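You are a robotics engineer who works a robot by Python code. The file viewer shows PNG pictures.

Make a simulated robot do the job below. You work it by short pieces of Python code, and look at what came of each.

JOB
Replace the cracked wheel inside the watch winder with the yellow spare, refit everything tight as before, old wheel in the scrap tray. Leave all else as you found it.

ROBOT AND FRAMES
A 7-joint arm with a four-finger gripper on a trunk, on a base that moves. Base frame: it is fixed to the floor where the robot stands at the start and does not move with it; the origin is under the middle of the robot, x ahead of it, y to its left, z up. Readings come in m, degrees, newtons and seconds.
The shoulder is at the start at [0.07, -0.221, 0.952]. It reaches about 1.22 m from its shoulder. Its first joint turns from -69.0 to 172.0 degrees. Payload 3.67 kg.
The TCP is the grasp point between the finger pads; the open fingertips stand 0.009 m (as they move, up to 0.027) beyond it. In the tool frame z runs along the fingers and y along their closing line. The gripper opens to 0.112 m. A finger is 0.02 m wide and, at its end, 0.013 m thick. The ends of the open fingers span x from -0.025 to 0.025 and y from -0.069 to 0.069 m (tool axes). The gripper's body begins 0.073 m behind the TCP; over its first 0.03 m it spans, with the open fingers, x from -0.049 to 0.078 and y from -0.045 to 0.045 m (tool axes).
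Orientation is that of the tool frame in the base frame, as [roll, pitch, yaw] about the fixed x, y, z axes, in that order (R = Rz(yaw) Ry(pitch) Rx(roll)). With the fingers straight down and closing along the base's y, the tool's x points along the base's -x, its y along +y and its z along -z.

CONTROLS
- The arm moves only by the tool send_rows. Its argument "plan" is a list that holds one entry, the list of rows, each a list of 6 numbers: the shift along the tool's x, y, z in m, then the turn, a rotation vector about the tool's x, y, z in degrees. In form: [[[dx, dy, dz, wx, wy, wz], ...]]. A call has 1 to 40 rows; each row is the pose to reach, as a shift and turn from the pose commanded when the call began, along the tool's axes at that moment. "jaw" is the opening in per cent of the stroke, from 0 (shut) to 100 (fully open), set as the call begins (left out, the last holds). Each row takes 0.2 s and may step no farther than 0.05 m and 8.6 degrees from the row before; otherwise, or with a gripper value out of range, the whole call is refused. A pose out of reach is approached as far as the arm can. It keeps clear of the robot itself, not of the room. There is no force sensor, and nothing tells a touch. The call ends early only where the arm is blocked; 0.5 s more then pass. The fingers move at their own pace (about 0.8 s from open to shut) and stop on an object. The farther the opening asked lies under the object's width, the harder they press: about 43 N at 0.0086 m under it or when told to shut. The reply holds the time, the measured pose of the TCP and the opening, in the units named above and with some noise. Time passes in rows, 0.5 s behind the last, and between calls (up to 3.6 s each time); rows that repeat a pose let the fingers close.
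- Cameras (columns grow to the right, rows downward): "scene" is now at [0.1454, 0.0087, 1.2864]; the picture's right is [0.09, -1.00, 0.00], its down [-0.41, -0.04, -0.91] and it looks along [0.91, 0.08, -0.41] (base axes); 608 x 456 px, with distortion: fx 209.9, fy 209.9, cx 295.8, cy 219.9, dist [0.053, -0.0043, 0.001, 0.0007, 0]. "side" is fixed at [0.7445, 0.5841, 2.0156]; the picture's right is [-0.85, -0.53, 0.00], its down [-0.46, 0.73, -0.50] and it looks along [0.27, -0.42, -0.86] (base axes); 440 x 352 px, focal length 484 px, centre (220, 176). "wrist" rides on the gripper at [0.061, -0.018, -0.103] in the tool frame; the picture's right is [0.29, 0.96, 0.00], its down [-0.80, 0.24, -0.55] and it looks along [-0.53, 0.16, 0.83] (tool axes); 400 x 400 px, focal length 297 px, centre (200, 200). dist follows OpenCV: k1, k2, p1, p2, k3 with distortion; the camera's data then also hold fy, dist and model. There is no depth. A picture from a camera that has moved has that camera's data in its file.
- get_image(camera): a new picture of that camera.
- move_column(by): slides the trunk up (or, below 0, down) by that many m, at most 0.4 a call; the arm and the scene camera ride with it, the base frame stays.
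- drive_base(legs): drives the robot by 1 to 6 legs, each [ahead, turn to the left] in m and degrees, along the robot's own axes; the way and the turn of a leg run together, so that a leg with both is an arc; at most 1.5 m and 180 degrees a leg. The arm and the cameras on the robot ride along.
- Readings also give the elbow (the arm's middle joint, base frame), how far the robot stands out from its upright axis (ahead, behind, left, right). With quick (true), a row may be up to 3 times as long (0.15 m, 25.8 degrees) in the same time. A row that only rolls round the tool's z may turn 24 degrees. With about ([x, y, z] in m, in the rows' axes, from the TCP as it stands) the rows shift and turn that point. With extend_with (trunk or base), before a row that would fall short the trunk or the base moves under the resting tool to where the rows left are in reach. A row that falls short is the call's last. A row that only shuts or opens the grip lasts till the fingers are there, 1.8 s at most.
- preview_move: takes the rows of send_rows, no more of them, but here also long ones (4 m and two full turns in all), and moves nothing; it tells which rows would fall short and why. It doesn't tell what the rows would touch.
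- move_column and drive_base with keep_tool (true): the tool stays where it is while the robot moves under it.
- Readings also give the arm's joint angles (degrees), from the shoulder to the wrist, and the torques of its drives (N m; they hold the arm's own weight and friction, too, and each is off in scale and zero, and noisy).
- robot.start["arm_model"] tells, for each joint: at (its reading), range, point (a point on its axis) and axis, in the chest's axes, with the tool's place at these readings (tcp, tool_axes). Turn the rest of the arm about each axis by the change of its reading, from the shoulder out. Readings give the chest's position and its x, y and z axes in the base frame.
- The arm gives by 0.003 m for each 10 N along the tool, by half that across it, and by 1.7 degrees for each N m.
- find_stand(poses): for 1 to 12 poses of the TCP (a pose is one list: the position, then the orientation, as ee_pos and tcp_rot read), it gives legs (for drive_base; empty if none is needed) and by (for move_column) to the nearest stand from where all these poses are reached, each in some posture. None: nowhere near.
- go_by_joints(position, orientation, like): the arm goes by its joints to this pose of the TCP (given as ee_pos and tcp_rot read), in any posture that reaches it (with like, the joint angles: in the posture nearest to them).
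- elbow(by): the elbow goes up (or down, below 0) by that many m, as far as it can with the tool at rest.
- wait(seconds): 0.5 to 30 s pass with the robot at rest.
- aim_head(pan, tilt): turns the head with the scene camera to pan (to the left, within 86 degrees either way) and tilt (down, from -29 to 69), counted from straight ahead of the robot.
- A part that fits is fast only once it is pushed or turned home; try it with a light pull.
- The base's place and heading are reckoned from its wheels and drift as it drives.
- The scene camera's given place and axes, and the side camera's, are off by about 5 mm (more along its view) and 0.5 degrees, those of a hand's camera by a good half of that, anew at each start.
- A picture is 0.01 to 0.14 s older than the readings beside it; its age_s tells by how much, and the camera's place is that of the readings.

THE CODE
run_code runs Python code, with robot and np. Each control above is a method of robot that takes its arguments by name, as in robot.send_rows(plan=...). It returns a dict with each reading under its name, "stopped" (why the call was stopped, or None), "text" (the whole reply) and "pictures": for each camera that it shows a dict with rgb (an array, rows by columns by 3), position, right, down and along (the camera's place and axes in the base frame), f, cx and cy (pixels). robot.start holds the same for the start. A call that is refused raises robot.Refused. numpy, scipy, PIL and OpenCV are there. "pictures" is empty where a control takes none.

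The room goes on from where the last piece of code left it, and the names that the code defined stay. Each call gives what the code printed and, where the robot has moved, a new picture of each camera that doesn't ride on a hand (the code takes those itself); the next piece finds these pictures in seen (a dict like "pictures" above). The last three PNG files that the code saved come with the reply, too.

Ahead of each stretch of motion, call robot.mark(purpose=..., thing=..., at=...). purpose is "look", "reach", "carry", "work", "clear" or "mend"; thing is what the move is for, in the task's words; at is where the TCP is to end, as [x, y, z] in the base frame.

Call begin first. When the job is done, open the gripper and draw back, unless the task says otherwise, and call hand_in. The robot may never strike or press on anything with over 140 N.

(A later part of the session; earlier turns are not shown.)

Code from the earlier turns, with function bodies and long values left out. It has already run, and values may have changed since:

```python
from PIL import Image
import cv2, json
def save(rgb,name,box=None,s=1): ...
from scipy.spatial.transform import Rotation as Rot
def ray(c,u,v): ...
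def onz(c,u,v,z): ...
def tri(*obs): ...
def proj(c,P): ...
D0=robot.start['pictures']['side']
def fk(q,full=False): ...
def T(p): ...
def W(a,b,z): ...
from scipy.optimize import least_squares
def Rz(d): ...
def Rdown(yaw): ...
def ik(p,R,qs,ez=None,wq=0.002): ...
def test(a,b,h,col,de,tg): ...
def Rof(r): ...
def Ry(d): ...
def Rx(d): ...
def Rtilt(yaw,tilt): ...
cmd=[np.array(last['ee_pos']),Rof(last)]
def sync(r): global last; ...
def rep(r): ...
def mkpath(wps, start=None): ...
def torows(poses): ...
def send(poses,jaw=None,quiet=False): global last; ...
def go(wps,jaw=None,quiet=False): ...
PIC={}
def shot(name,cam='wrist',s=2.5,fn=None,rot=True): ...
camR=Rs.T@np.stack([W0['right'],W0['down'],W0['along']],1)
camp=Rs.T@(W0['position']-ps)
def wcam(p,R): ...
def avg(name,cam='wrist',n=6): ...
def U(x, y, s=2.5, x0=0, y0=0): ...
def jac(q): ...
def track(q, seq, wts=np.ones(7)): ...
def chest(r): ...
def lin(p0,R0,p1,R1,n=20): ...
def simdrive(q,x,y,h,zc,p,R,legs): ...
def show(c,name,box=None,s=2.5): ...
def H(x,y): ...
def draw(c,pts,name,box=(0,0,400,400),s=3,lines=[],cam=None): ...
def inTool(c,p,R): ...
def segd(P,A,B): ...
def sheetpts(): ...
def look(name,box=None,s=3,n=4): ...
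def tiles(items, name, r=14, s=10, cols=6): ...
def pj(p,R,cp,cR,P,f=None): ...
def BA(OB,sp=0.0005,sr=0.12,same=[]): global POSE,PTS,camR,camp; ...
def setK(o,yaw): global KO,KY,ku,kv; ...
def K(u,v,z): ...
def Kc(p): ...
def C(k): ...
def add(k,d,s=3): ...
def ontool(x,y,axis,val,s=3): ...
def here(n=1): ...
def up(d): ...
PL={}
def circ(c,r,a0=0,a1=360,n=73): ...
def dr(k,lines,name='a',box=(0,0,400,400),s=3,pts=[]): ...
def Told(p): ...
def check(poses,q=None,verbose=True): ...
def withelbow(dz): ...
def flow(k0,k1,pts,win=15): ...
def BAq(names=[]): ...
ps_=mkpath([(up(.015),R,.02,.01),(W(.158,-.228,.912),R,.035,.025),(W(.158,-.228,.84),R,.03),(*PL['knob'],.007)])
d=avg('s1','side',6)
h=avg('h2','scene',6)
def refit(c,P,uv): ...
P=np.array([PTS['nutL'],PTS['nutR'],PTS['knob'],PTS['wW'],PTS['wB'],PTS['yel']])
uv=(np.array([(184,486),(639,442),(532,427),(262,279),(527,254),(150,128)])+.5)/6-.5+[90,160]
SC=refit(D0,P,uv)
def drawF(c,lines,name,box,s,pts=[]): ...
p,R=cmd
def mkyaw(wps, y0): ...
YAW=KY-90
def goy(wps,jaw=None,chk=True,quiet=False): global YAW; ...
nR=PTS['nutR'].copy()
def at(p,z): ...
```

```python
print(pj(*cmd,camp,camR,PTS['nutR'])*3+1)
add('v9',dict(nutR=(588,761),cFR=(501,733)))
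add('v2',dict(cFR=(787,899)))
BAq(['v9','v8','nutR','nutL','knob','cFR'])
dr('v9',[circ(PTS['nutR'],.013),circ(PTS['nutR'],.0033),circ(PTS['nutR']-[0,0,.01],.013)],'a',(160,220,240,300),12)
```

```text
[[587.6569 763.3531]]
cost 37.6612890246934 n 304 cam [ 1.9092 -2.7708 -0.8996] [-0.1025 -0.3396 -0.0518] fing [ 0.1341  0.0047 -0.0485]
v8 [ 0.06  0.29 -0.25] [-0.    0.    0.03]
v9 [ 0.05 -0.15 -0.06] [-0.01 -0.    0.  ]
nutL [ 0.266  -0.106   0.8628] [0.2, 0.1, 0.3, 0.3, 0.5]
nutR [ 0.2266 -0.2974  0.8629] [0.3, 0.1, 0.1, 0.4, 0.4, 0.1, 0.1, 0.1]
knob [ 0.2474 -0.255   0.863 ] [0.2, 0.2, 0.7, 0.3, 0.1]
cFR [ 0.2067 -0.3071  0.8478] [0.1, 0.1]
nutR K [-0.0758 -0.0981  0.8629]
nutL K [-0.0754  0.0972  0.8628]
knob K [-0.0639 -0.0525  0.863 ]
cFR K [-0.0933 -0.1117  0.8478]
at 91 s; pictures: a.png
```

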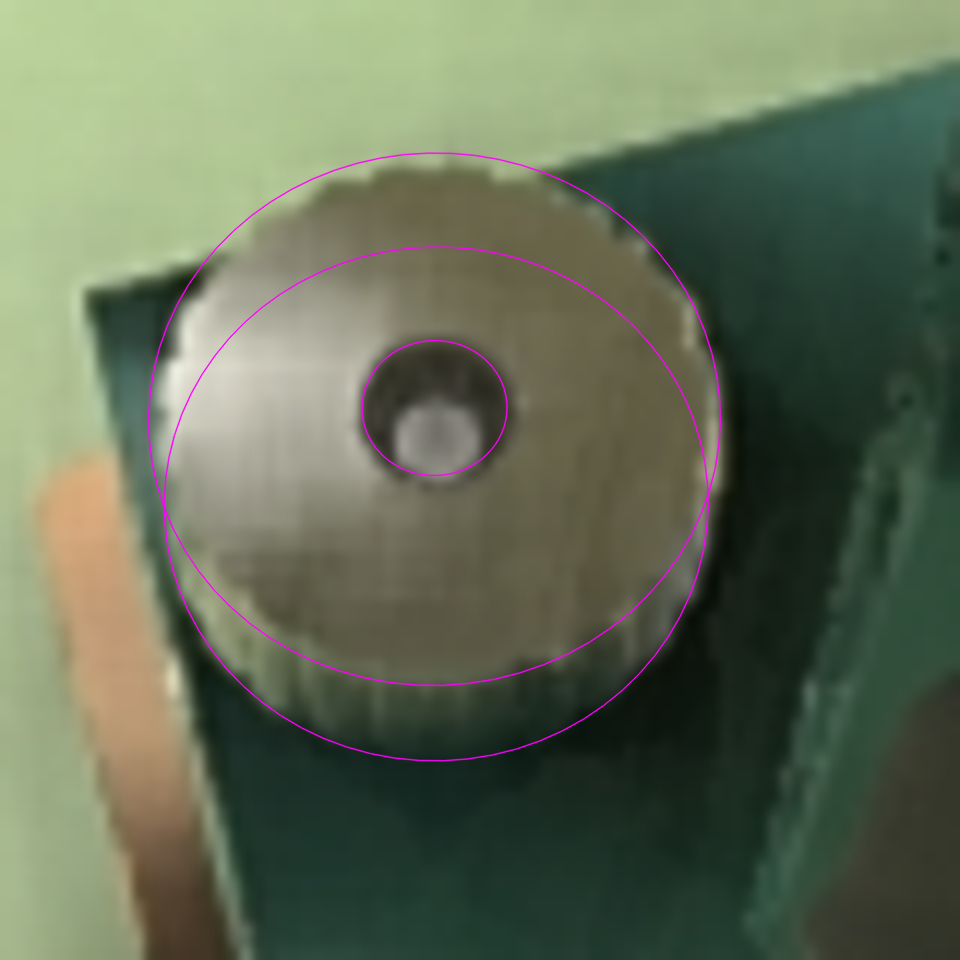

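```python
def roll(to,step=18,dz=0.0,quiet=False,first=None):
    global YAW
    n=int(np.ceil(abs(to-YAW)/(step if dz==0 else 8.4)))
    ys=np.linspace(YAW,to,n+1)[1:]
    r=send([(cmd[0]+[0,0,dz*(k+1)/n],Rdown(y)) for k,y in enumerate(ys)],quiet=quiet)
    if not r['stopped']: YAW=to
    return r
nR=PTS['nutR'].copy();nL=PTS['nutL'].copy()
robot.mark(purpose='reach',thing='right thumb nut',at=at(nR,.8775).tolist())
r=goy([(at(nR,.8775),YAW,.013)],jaw=32,chk=False);c=look('nutR_0',(100,130,300,330),5)
r=send(here(1),jaw=12);c=look('nutR_g',(100,130,300,330),5)
robot.mark(purpose='work',thing='right thumb nut: unscrew',at=at(nR,.8775).tolist())
r=roll(-220,9);c=look('nutR_1')
d=avg('s2','side',4);save(np.hstack([PIC['s1']['rgb'][180:270,100:220],d['rgb'][180:270,100:220]]),'a.png',None,6)
```

```text
t 92.5 stop None p [1.0627 0.1687 0.8778] T [ 0.226  -0.299   0.8778] yaw 95.2 zax [-0.002  0.005 -1.   ] w 0.0366 
  q [96.1, 46.8, 48.0, 113.0, 77.9, 53.8, 151.3] elbT [ 0.3  -0.68  1.39] chest z 1.372 
  tq [37.35, -2.1, 15.16, 2.29, 0.06, -0.46, 0.04]
  err mm [-1.5018 -0.8715  0.3   ]
nutR_0 cam in cmd frame [  63.5832  -15.7163 -103.4   ] [ 0.15  0.19 -0.19]
t 93.4 stop None p [1.0625 0.1688 0.8783] T [ 0.2258 -0.299   0.8783] yaw 95.1 zax [-0.002  0.002 -1.   ] w 0.0222 
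  q [96.1, 46.8, 47.9, 113.1, 78.0, 53.9, 151.5] elbT [ 0.3  -0.68  1.39] chest z 1.372 
  tq [37.51, 0.44, 14.04, 1.85, -0.1, -0.02, -0.04]
  err mm [-1.7018 -0.7715  0.8   ]
nutR_g cam in cmd frame [  62.795   -15.8857 -102.5   ] [ 0.01  0.36 -0.11]
t 94.8 stop None p [1.0626 0.1688 0.8774] T [ 0.2258 -0.299   0.8774] yaw 140.3 zax [-0.002 -0.    -1.   ] w 0.0222 
  q [99.0, 44.8, 43.9, 113.0, 79.4, 51.1, 107.0] elbT [ 0.3  -0.66  1.41] chest z 1.372 
  tq [38.74, -3.1, 15.56, 0.41, -0.07, -0.58, 0.17]
  err mm [-1.6018 -0.7715 -0.1   ]
nutR_1 cam in cmd frame [  59.6608  -14.4609 -103.9   ] [-0.15  0.35 -0.31]
at 95 s; pictures: scene, side, nutR_g.png, nutR_1.png, a.png
```

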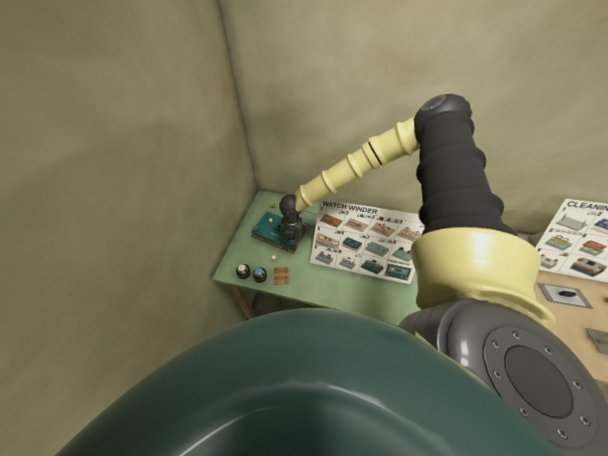

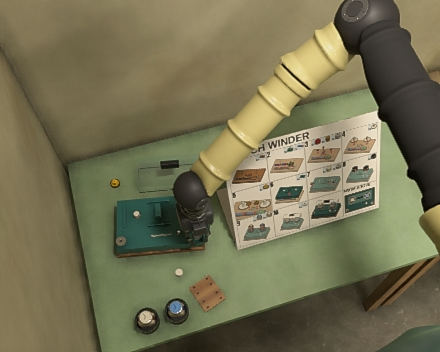

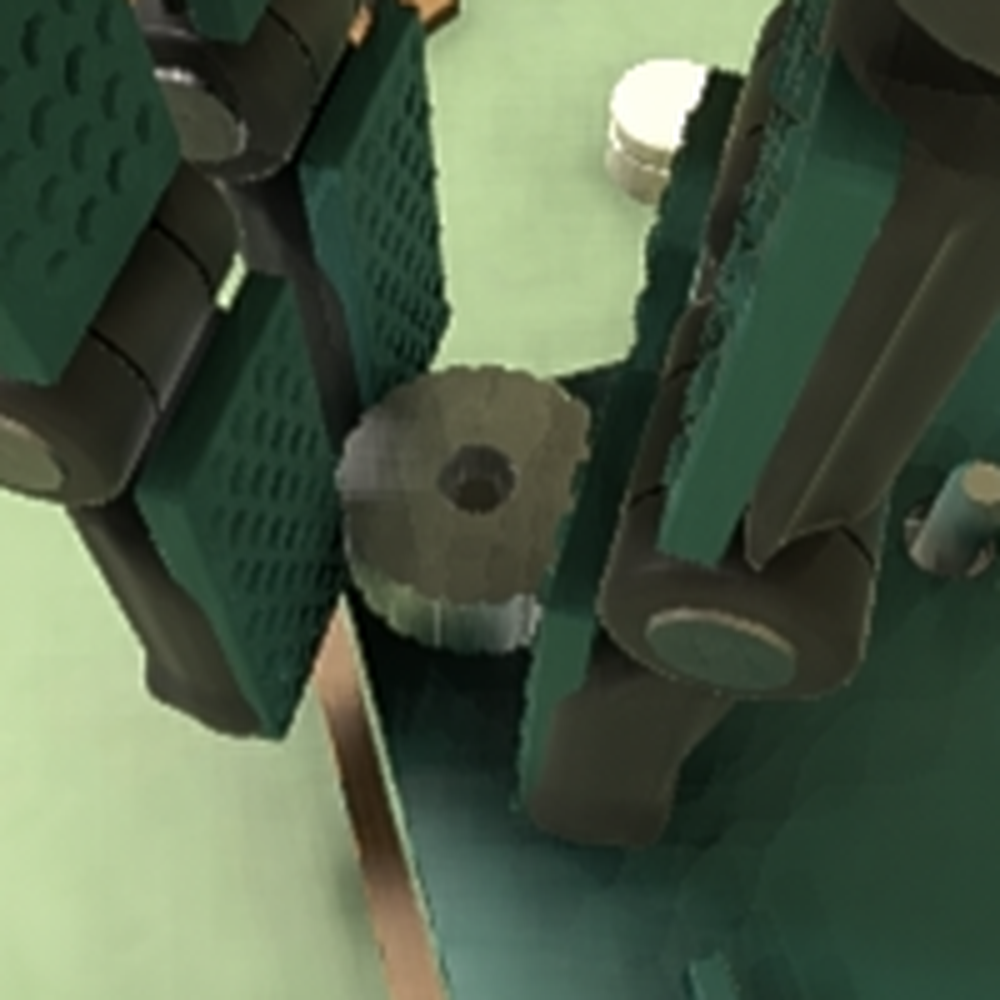

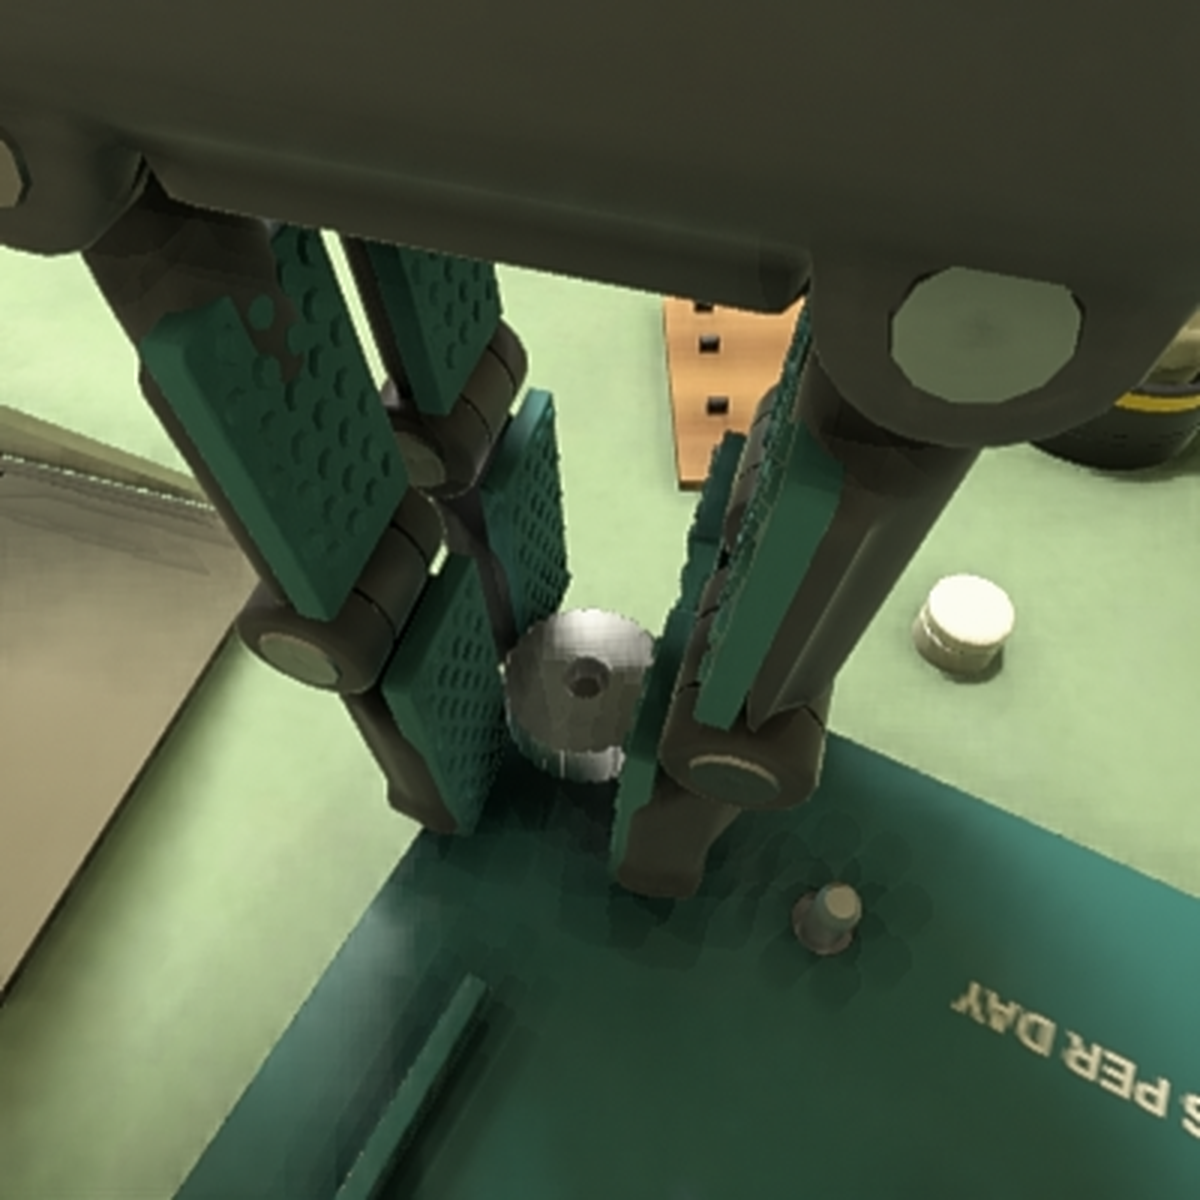

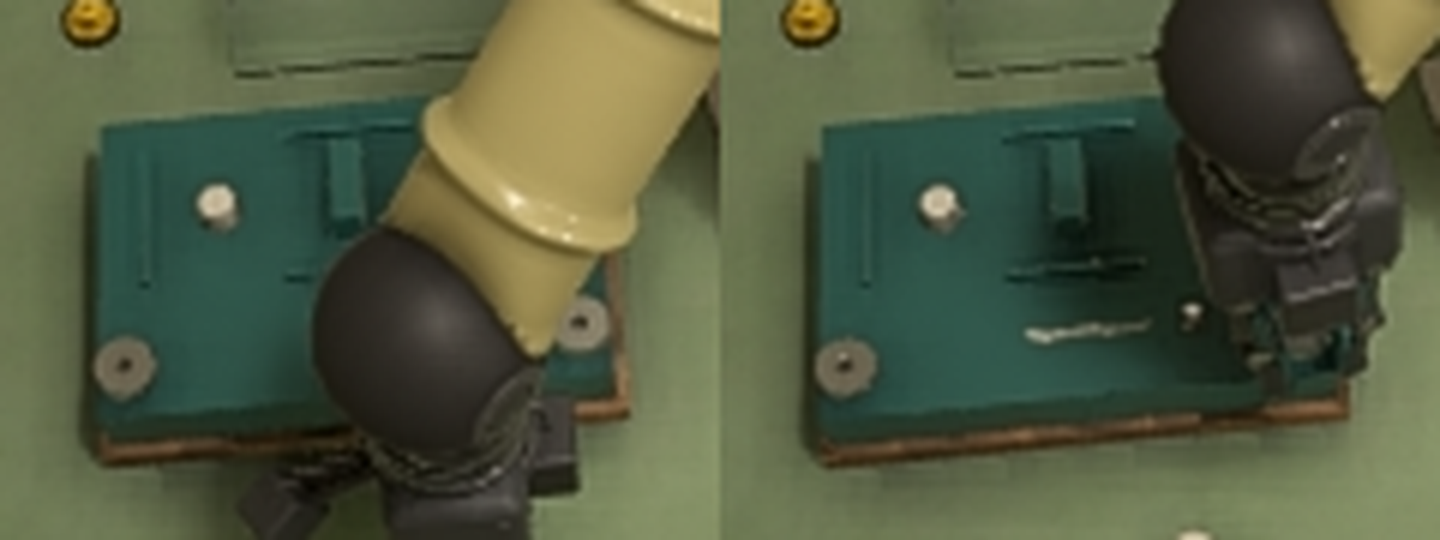

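```python
def roll(to,step=18,dz=0.0,quiet=False):
    # pure rolls; a rise dz is spread over a few short rows
    global YAW
    sg=np.sign(to-YAW);ps_=[];y=YAW;z=0;nz=int(np.ceil(abs(dz)/.0008)) if dz else 0
    nr=int(np.ceil((abs(to-YAW)-8*nz)/step));st=(abs(to-YAW)-8*nz)/nr
    slots=set(np.round(np.linspace(0,nr+nz-1,nz,endpoint=False)).astype(int)) if nz else set()
    for k in range(nr+nz):
        if k in slots: y+=sg*8;z+=dz/nz
        else: y+=sg*st
        ps_.append((cmd[0]+[0,0,z],Rdown(y)))
    check(ps_)
    r=send(ps_,quiet=quiet)
    if not r['stopped']: YAW=to
    return r
r=roll(20,18,dz=.0016);c=look('nutR_2')
def strip(names,box=(165,195,230,270),s=7,name='a',gain=1.0):
    ims=[]
    for k in names:
        im=Image.fromarray(np.ascontiguousarray(PIC[k]['rgb'][::-1,::-1])).crop(box);im=np.array(im.resize((im.width*s,im.height*s),Image.BICUBIC)).astype(float)
        im=np.clip(255*(im/255*gain)**.7,0,255).astype(np.uint8);cv2.putText(im,k,(3,14),0,.5,(255,0,255),1);ims.append(im)
    Image.fromarray(np.hstack(ims)).save(name+'.png')
strip(['nutR_g','nutR_1','nutR_2'])
```

```text
rows 15 q end [ 108.   35.   29.  113.   85.   39. -130.] margin [ 62.  58. 104.  31.  79.  64.  42.] sheet clear upper/fore/hand [0.177 0.071 0.028] elbow z min 1.41
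t 98.1 stop None p [1.0623 0.1687 0.8779] T [ 0.2257 -0.2992  0.8779] yaw 20.3 zax [ 0.002  0.001 -1.   ] w 0.0222 
  q [108.1, 35.6, 29.3, 113.2, 84.6, 38.7, -130.2] elbT [ 0.29 -0.59  1.48] chest z 1.3718 
  tq [43.2, -4.63, 13.85, -1.25, -0.1, -0.6, 0.01]
  err mm [-1.9018 -0.8715 -1.2   ]
nutR_2 cam in cmd frame [  65.937   -19.1762 -102.8   ] [ 0.07  0.4  -0.15]
at 98 s; pictures: scene, side, nutR_2.png, a.png
```

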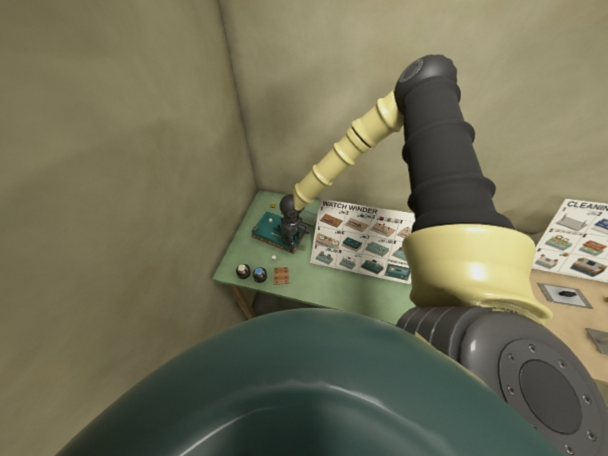

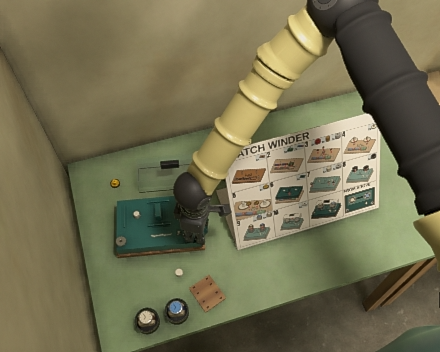

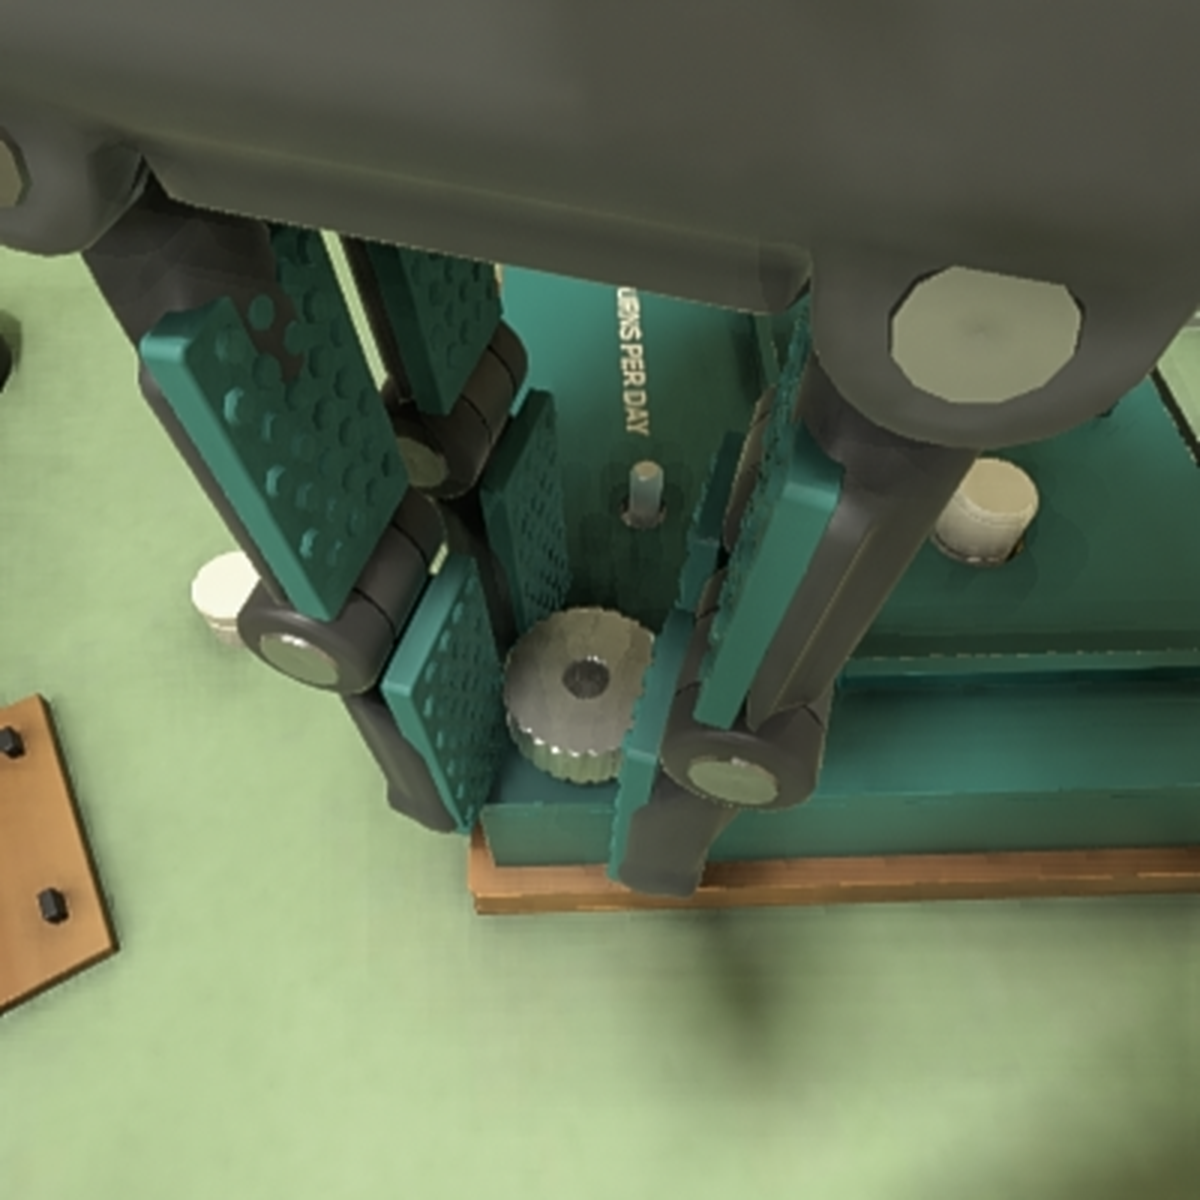

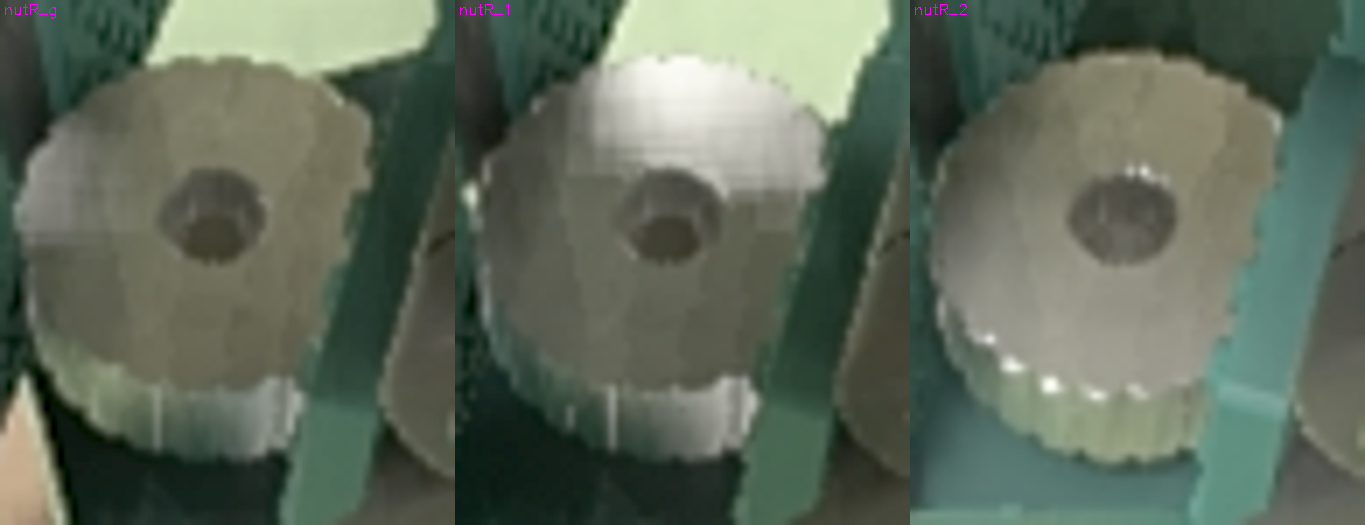

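```python
r=go([(up(.003),cmd[1],.0015)]);c=look('nutR_3')
def dpose(k0,k1,items,fixrot=False,win=15):
    # items: (x,y in 3x picture of k0, height z). gives the hand's shift (K axes, mm) and turn from k0 to k1 against these things
    c0=C(k0);uv=np.array([[(x+.5)/3-.5,(y+.5)/3-.5] for x,y,z in items]);P=np.array([onz(c0,399-u,399-v,it[2]) for (u,v),it in zip(uv,items)])
    p0,R0=POSE.get(k0,PIC[k0]['cmd'])
    q=flow(k0,k1,uv,win)
    f=lambda x:np.r_[(pj(p0+x[:3],Rot.from_rotvec(x[3:]).as_matrix()@R0,camp,camR,P)-q).ravel()/.25,x[3:]/np.radians(.3)]
    s=least_squares(f,np.zeros(6),loss='soft_l1',x_scale=.001)
    print(k0,'->',k1,'shift uvz mm',(np.array([s.x[:3]@ku,s.x[:3]@kv,s.x[2]])*1000).round(2),'turn',np.degrees(s.x[3:]).round(2),'res px',(s.fun[:-3]*.25).round(1))
    return s.x
dpose('nutR_2','nutR_3',[(646,470,.859),(635,425,.848),(628,310,.848),(995,480,.86),(478,912,.8),(470,890,.81),(1100,410,.85)])
dpose('nutR_2','nutR_3',[(38,696,.803),(117,948,.803),(52,905,.806),(12,742,.806),(205,590,.813)])
strip(['nutR_g','nutR_2','nutR_3'])
```

```text
t 99.0 stop None p [1.0638 0.1693 0.8784] T [ 0.2264 -0.2978  0.8784] yaw 20.1 zax [-0.003 -0.001 -1.   ] w 0.0222 
  q [108.3, 35.5, 29.3, 113.2, 85.0, 38.9, -130.3] elbT [ 0.29 -0.59  1.48] chest z 1.3717 
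  tq [45.61, -4.12, 15.85, -0.33, -0.1, -0.65, 0.01]
  err mm [-0.4018 -0.2715 -3.7   ]
nutR_3 cam in cmd frame [  64.4587  -18.3308 -101.    ] [ 0.11  0.7  -0.07]
nutR_2 -> nutR_3 shift uvz mm [ 0.11  0.03 -0.04] turn [0.07 0.08 0.1 ] res px [-0.   0.1 -0.   0.  -0.1 -0.   0.1 -0.1 -0.  -0.   0.  -0.  -0.1  0.1]
nutR_2 -> nutR_3 shift uvz mm [-0.23 -0.04  0.62] turn [-0.01 -0.03 -0.  ] res px [ 0.1  0.   0.   0.  -0.  -0.  -0.  -0.  -0.  -0. ]
at 99 s; pictures: scene, side, nutR_3.png, a.png
```

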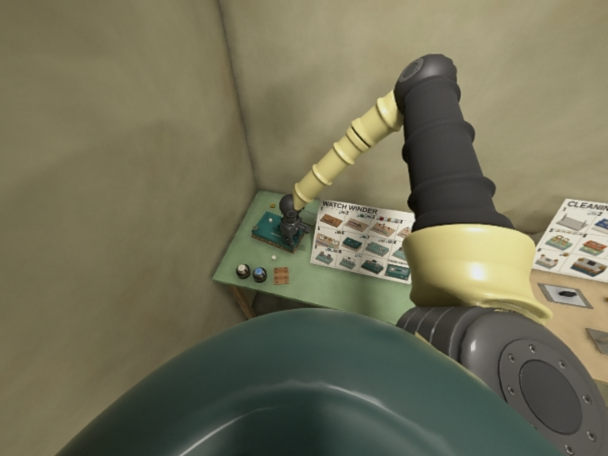

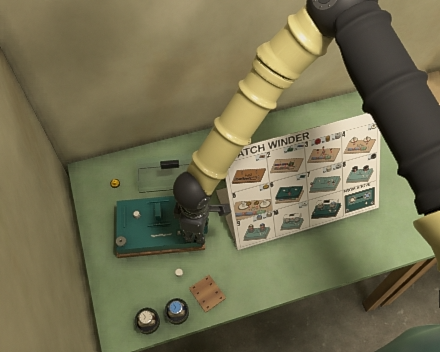

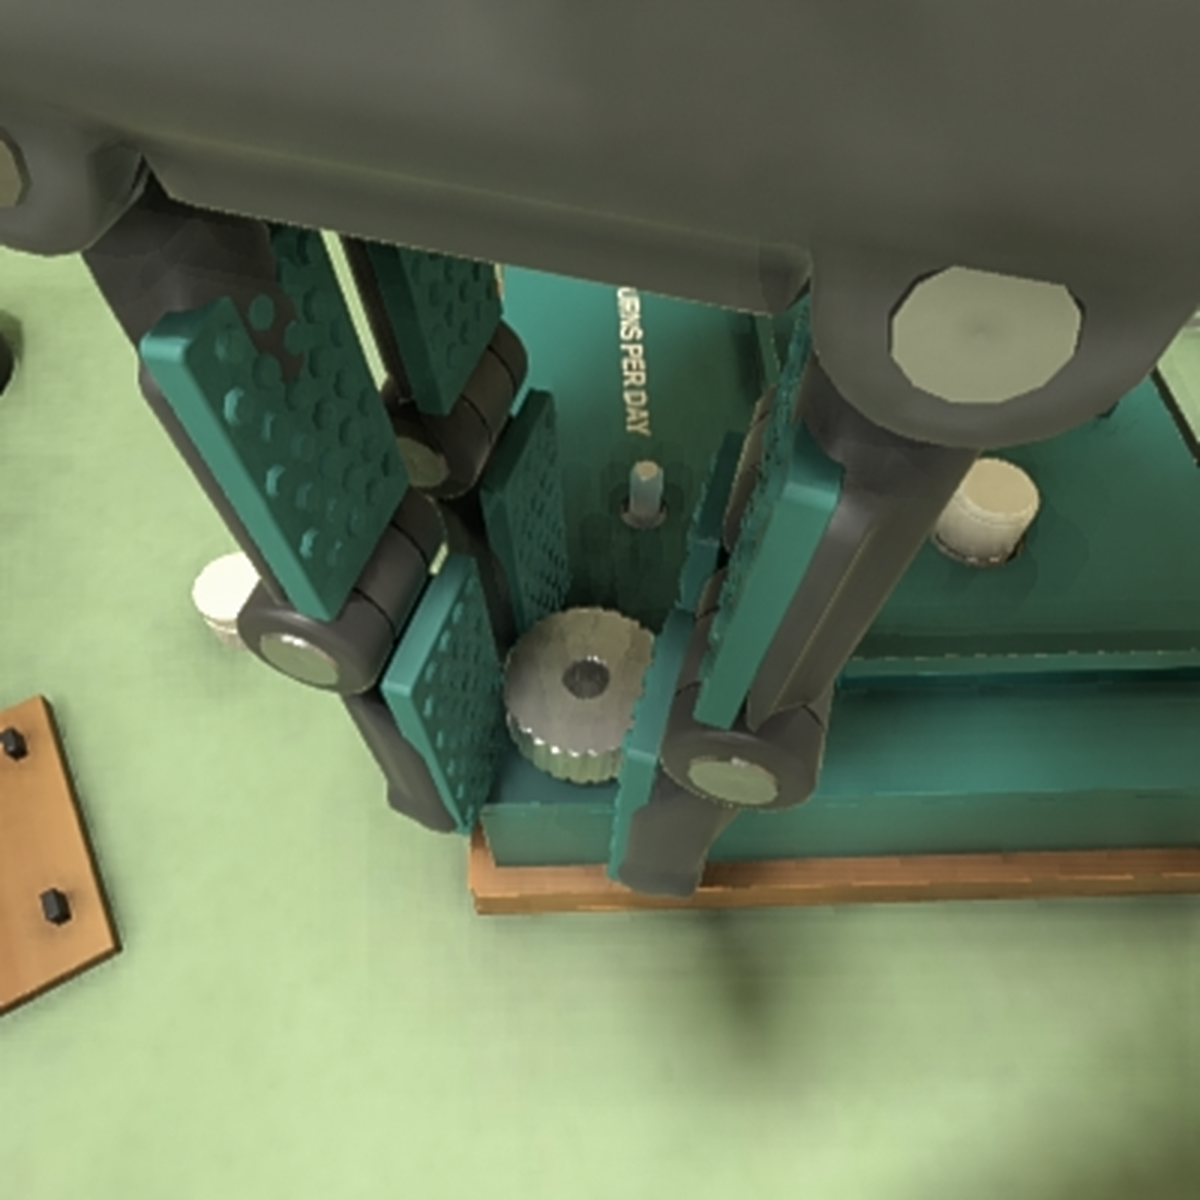

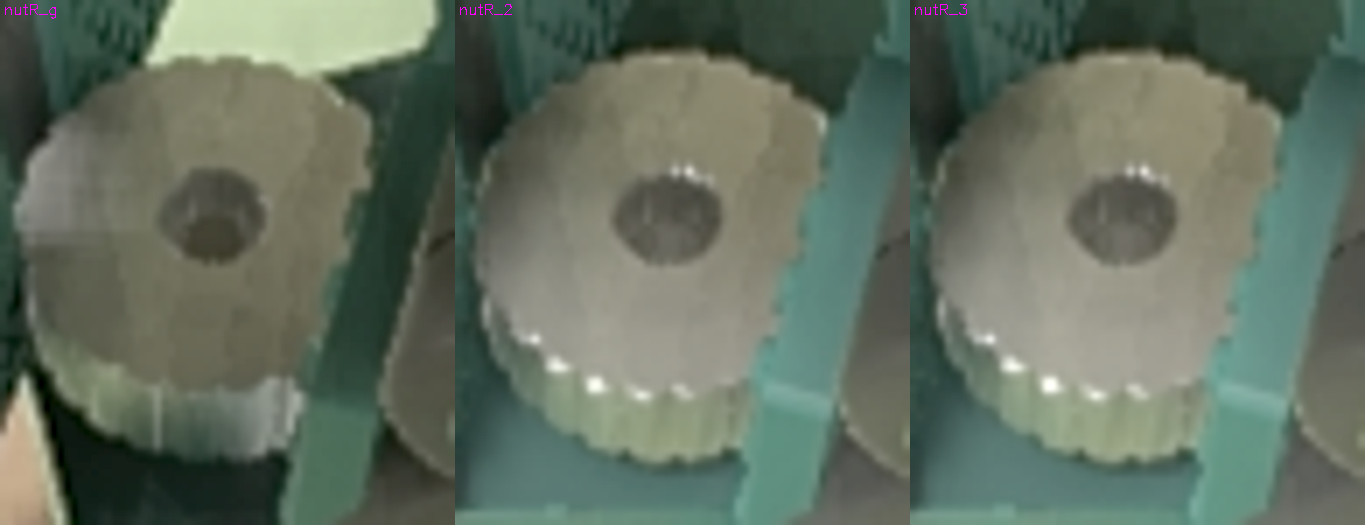

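```python
robot.mark(purpose='work',thing='right thumb nut: unscrew',at=at(nR,.8775).tolist())
r=go([(at(nR,.8782),cmd[1],.002)],quiet=True)
r=send(here(1),jaw=32,quiet=True)
r=roll(-265,23,dz=-.0007);c=look('nutR_4',(100,130,300,330),5)
dpose('nutR_0','nutR_4',[(900,690,.859),(720,975,.85),(300+.6*660,390+.6*100,.813)])
strip(['nutR_0','nutR_4'],s=10)
```

```text
rows 14 q end [ 97.  46.  47. 113.  78.  53. 143.] margin [ 62.  59. 100.  31.  79.  62.  29.] sheet clear upper/fore/hand [0.165 0.068 0.032] elbow z min 1.39
t 103.7 stop None p [1.0634 0.1693 0.8767] T [ 0.2261 -0.2981  0.8767] yaw 94.8 zax [-0.002  0.002 -1.   ] w 0.036 
  q [95.2, 46.8, 48.4, 112.5, 77.6, 53.9, 151.8] elbT [ 0.3  -0.68  1.38] chest z 1.3774 
  tq [37.96, -0.96, 16.38, 2.65, 0.23, -0.36, -0.09]
  err mm [-0.8018 -0.2715 -0.8   ]
nutR_4 cam in cmd frame [  62.734   -15.1883 -102.9   ] [-0.02  0.38  0.33]
nutR_0 -> nutR_4 shift uvz mm [-0.06  0.23 -0.8 ] turn [ 0.1  -0.68 -0.12] res px [-0.2 -0.1  0.1  0.1  0.2  0. ]
at 104 s; pictures: scene, side, nutR_4.png, a.png
```

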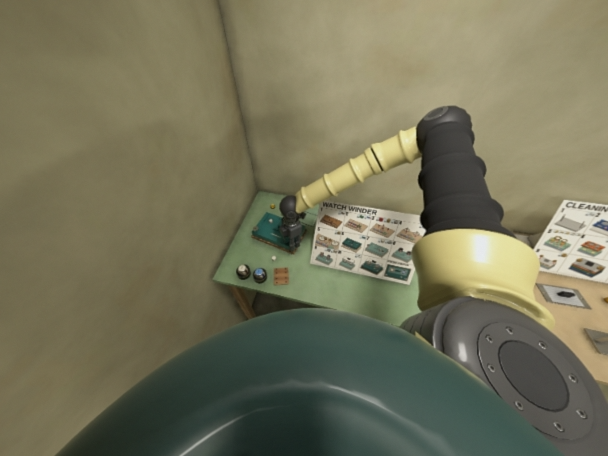

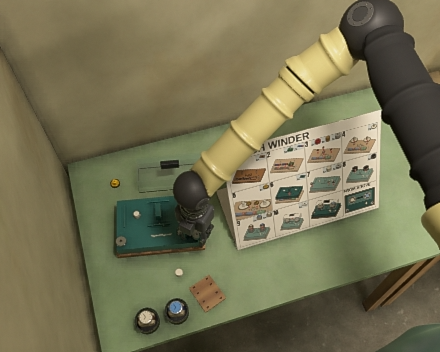

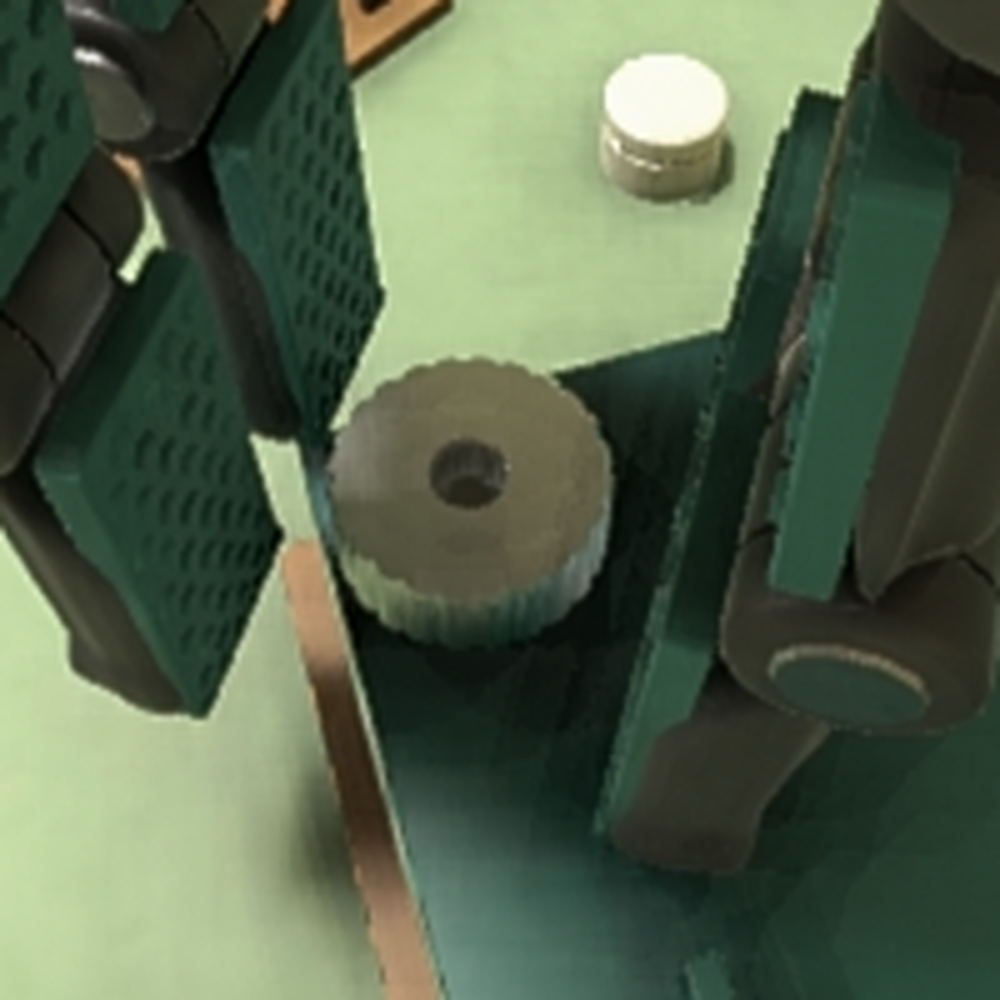

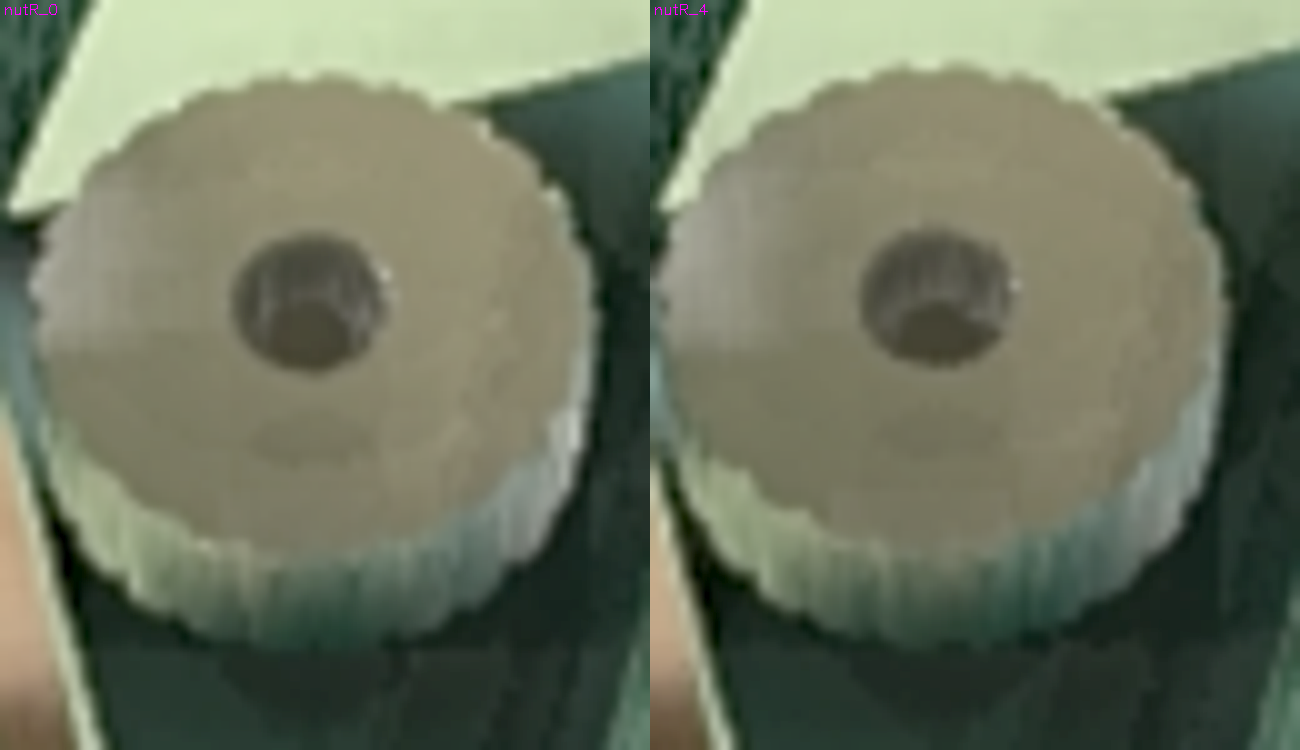

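```python
robot.mark(purpose='work',thing='right thumb nut: unscrew',at=at(nR,.88).tolist())
r=send(here(1),jaw=12,quiet=True);c=look('nutR_5',(100,130,300,330),5)
r=roll(20,22,dz=.0024);c=look('nutR_6',(100,130,300,330),5)
WREF=[(646,470,.859),(635,425,.848),(628,310,.848),(995,480,.86),(478,912,.8),(470,890,.81),(1100,410,.85)]
TREF=[(38,696,.803),(117,948,.803),(52,905,.806),(12,742,.806),(205,590,.813)]
dpose('nutR_2','nutR_6',WREF);dpose('nutR_2','nutR_6',TREF);print(cmd[0])
strip(['nutR_5','nutR_2','nutR_6'])
```

```text
nutR_5 cam in cmd frame [  63.5048  -14.8197 -104.7   ] [-0.16  0.28 -0.17]
rows 15 q end [ 108.   35.   30.  113.   84.   39. -124.] margin [62. 58. 99. 31. 80. 61. 28.] sheet clear upper/fore/hand [0.164 0.068 0.028] elbow z min 1.39
t 107.9 stop None p [1.062  0.1687 0.8781] T [ 0.2254 -0.2994  0.8781] yaw 20.4 zax [ 0.001  0.002 -1.   ] w 0.0217 
  q [107.8, 34.8, 28.6, 112.7, 84.4, 37.6, -130.0] elbT [ 0.29 -0.58  1.48] chest z 1.3785 
  tq [43.17, -5.01, 14.79, -0.07, 0.03, -0.95, 0.13]
  err mm [-2.2018 -0.8715 -1.8   ]
nutR_6 cam in cmd frame [  64.3568  -20.3899 -101.6   ] [ 0.01  0.44 -0.34]
nutR_2 -> nutR_6 shift uvz mm [0.28 0.18 0.68] turn [0.2  0.3  0.21] res px [-0.1 -0.   0.  -0.1 -0.1  0.   0.4 -0.1  0.1 -0.2 -0.   0.2 -0.2  0.2]
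nutR_2 -> nutR_6 shift uvz mm [ 0.34 -0.06  0.39] turn [ 0.05 -0.11  0.25] res px [ 0.   0.   0.  -0.   0.   0.  -0.  -0.  -0.1 -0. ]
[1.0642 0.1696 0.8799]
at 108 s; pictures: scene, side, nutR_5.png, nutR_6.png, a.png
```

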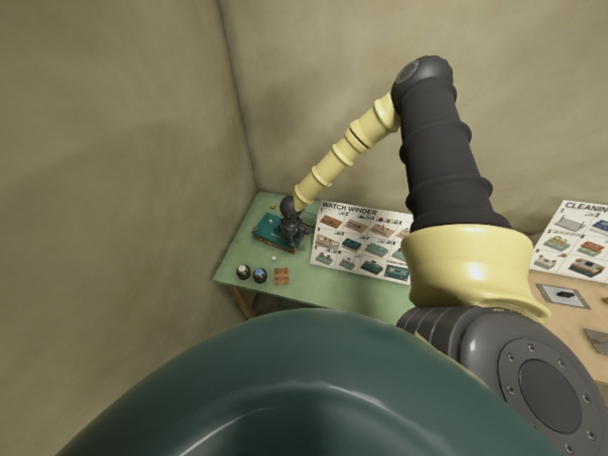

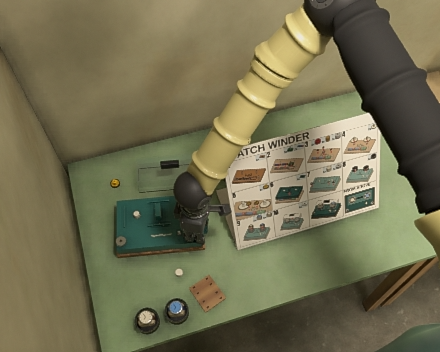

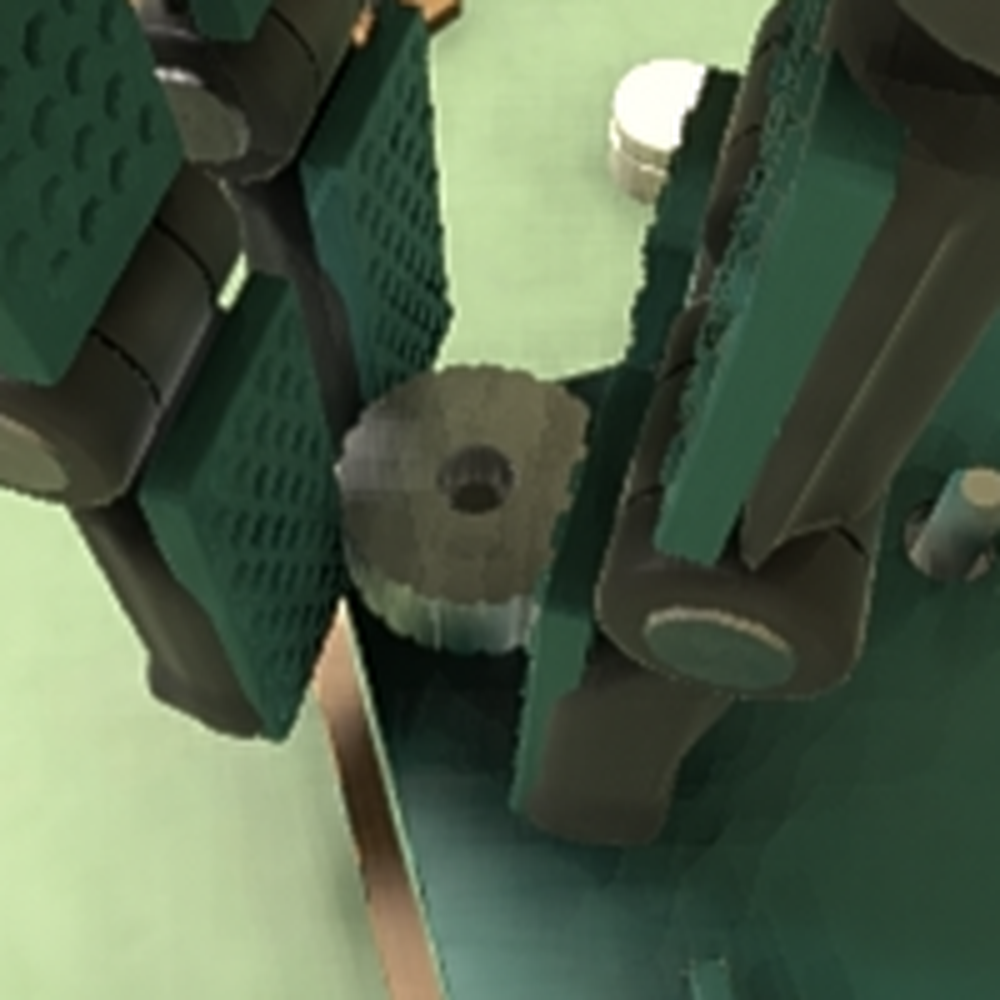

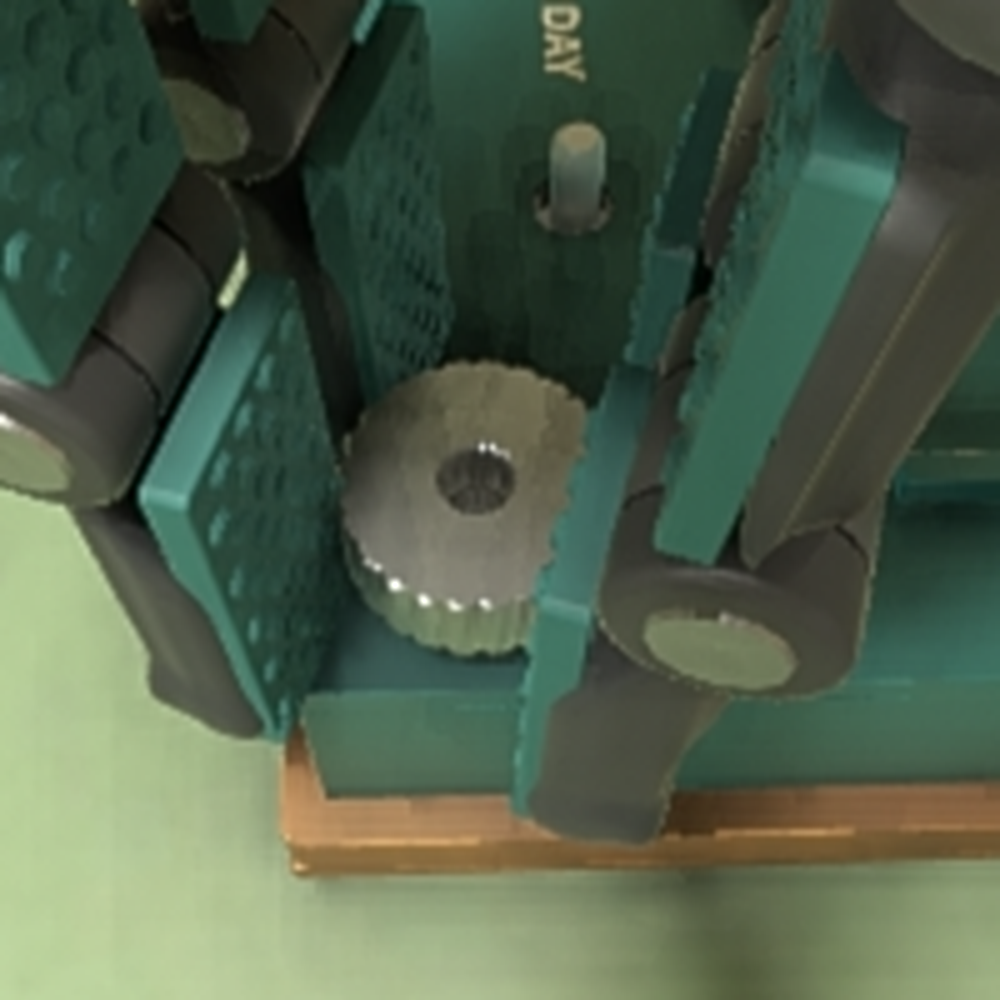

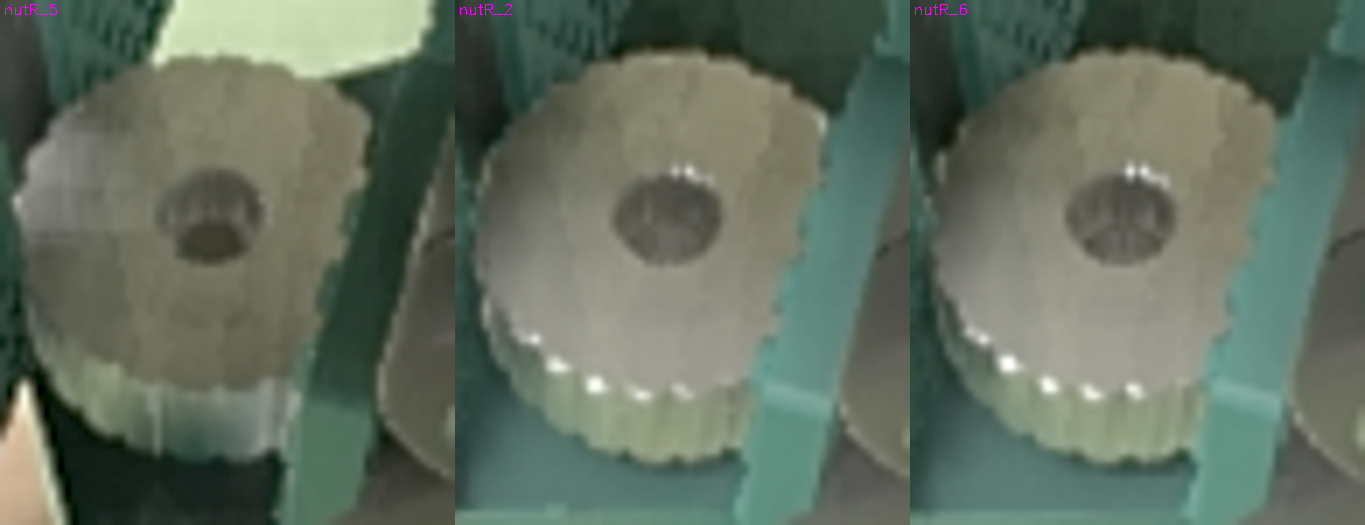

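```python
r=go([(up(.0015),cmd[1],.0015)]);c=look('nutR_7',(100,130,300,330),5)
dpose('nutR_6','nutR_7',WREF);dpose('nutR_6','nutR_7',TREF);print(cmd[0])
```

```text
t 108.2 stop None p [1.062  0.1689 0.8782] T [ 0.2253 -0.2993  0.8782] yaw 20.4 zax [ 0.001  0.002 -1.   ] w 0.0217 
  q [107.8, 34.8, 28.6, 112.8, 84.3, 37.6, -129.9] elbT [ 0.29 -0.58  1.48] chest z 1.3784 
  tq [46.52, -4.58, 15.62, -0.98, 0.0, -0.69, 0.07]
  err mm [-2.2018 -0.6715 -3.2   ]
nutR_7 cam in cmd frame [  64.2884  -20.2019 -100.2   ] [ 0.01  0.45 -0.35]
nutR_6 -> nutR_7 shift uvz mm [-0.04  0.04 -0.11] turn [-0.03 -0.05  0.04] res px [-0.1 -0.   0.   0.  -0.1 -0.   0.1 -0.   0.1 -0.1 -0.   0.   0.   0.1]
nutR_6 -> nutR_7 shift uvz mm [-0.46  0.05 -0.19] turn [-0.01 -0.16  0.04] res px [ 0.1 -0.   0.   0.1  0.   0.   0.  -0.  -0.1 -0. ]
[1.0642 0.1696 0.8814]
at 108 s; pictures: scene, side, nutR_7.png
```

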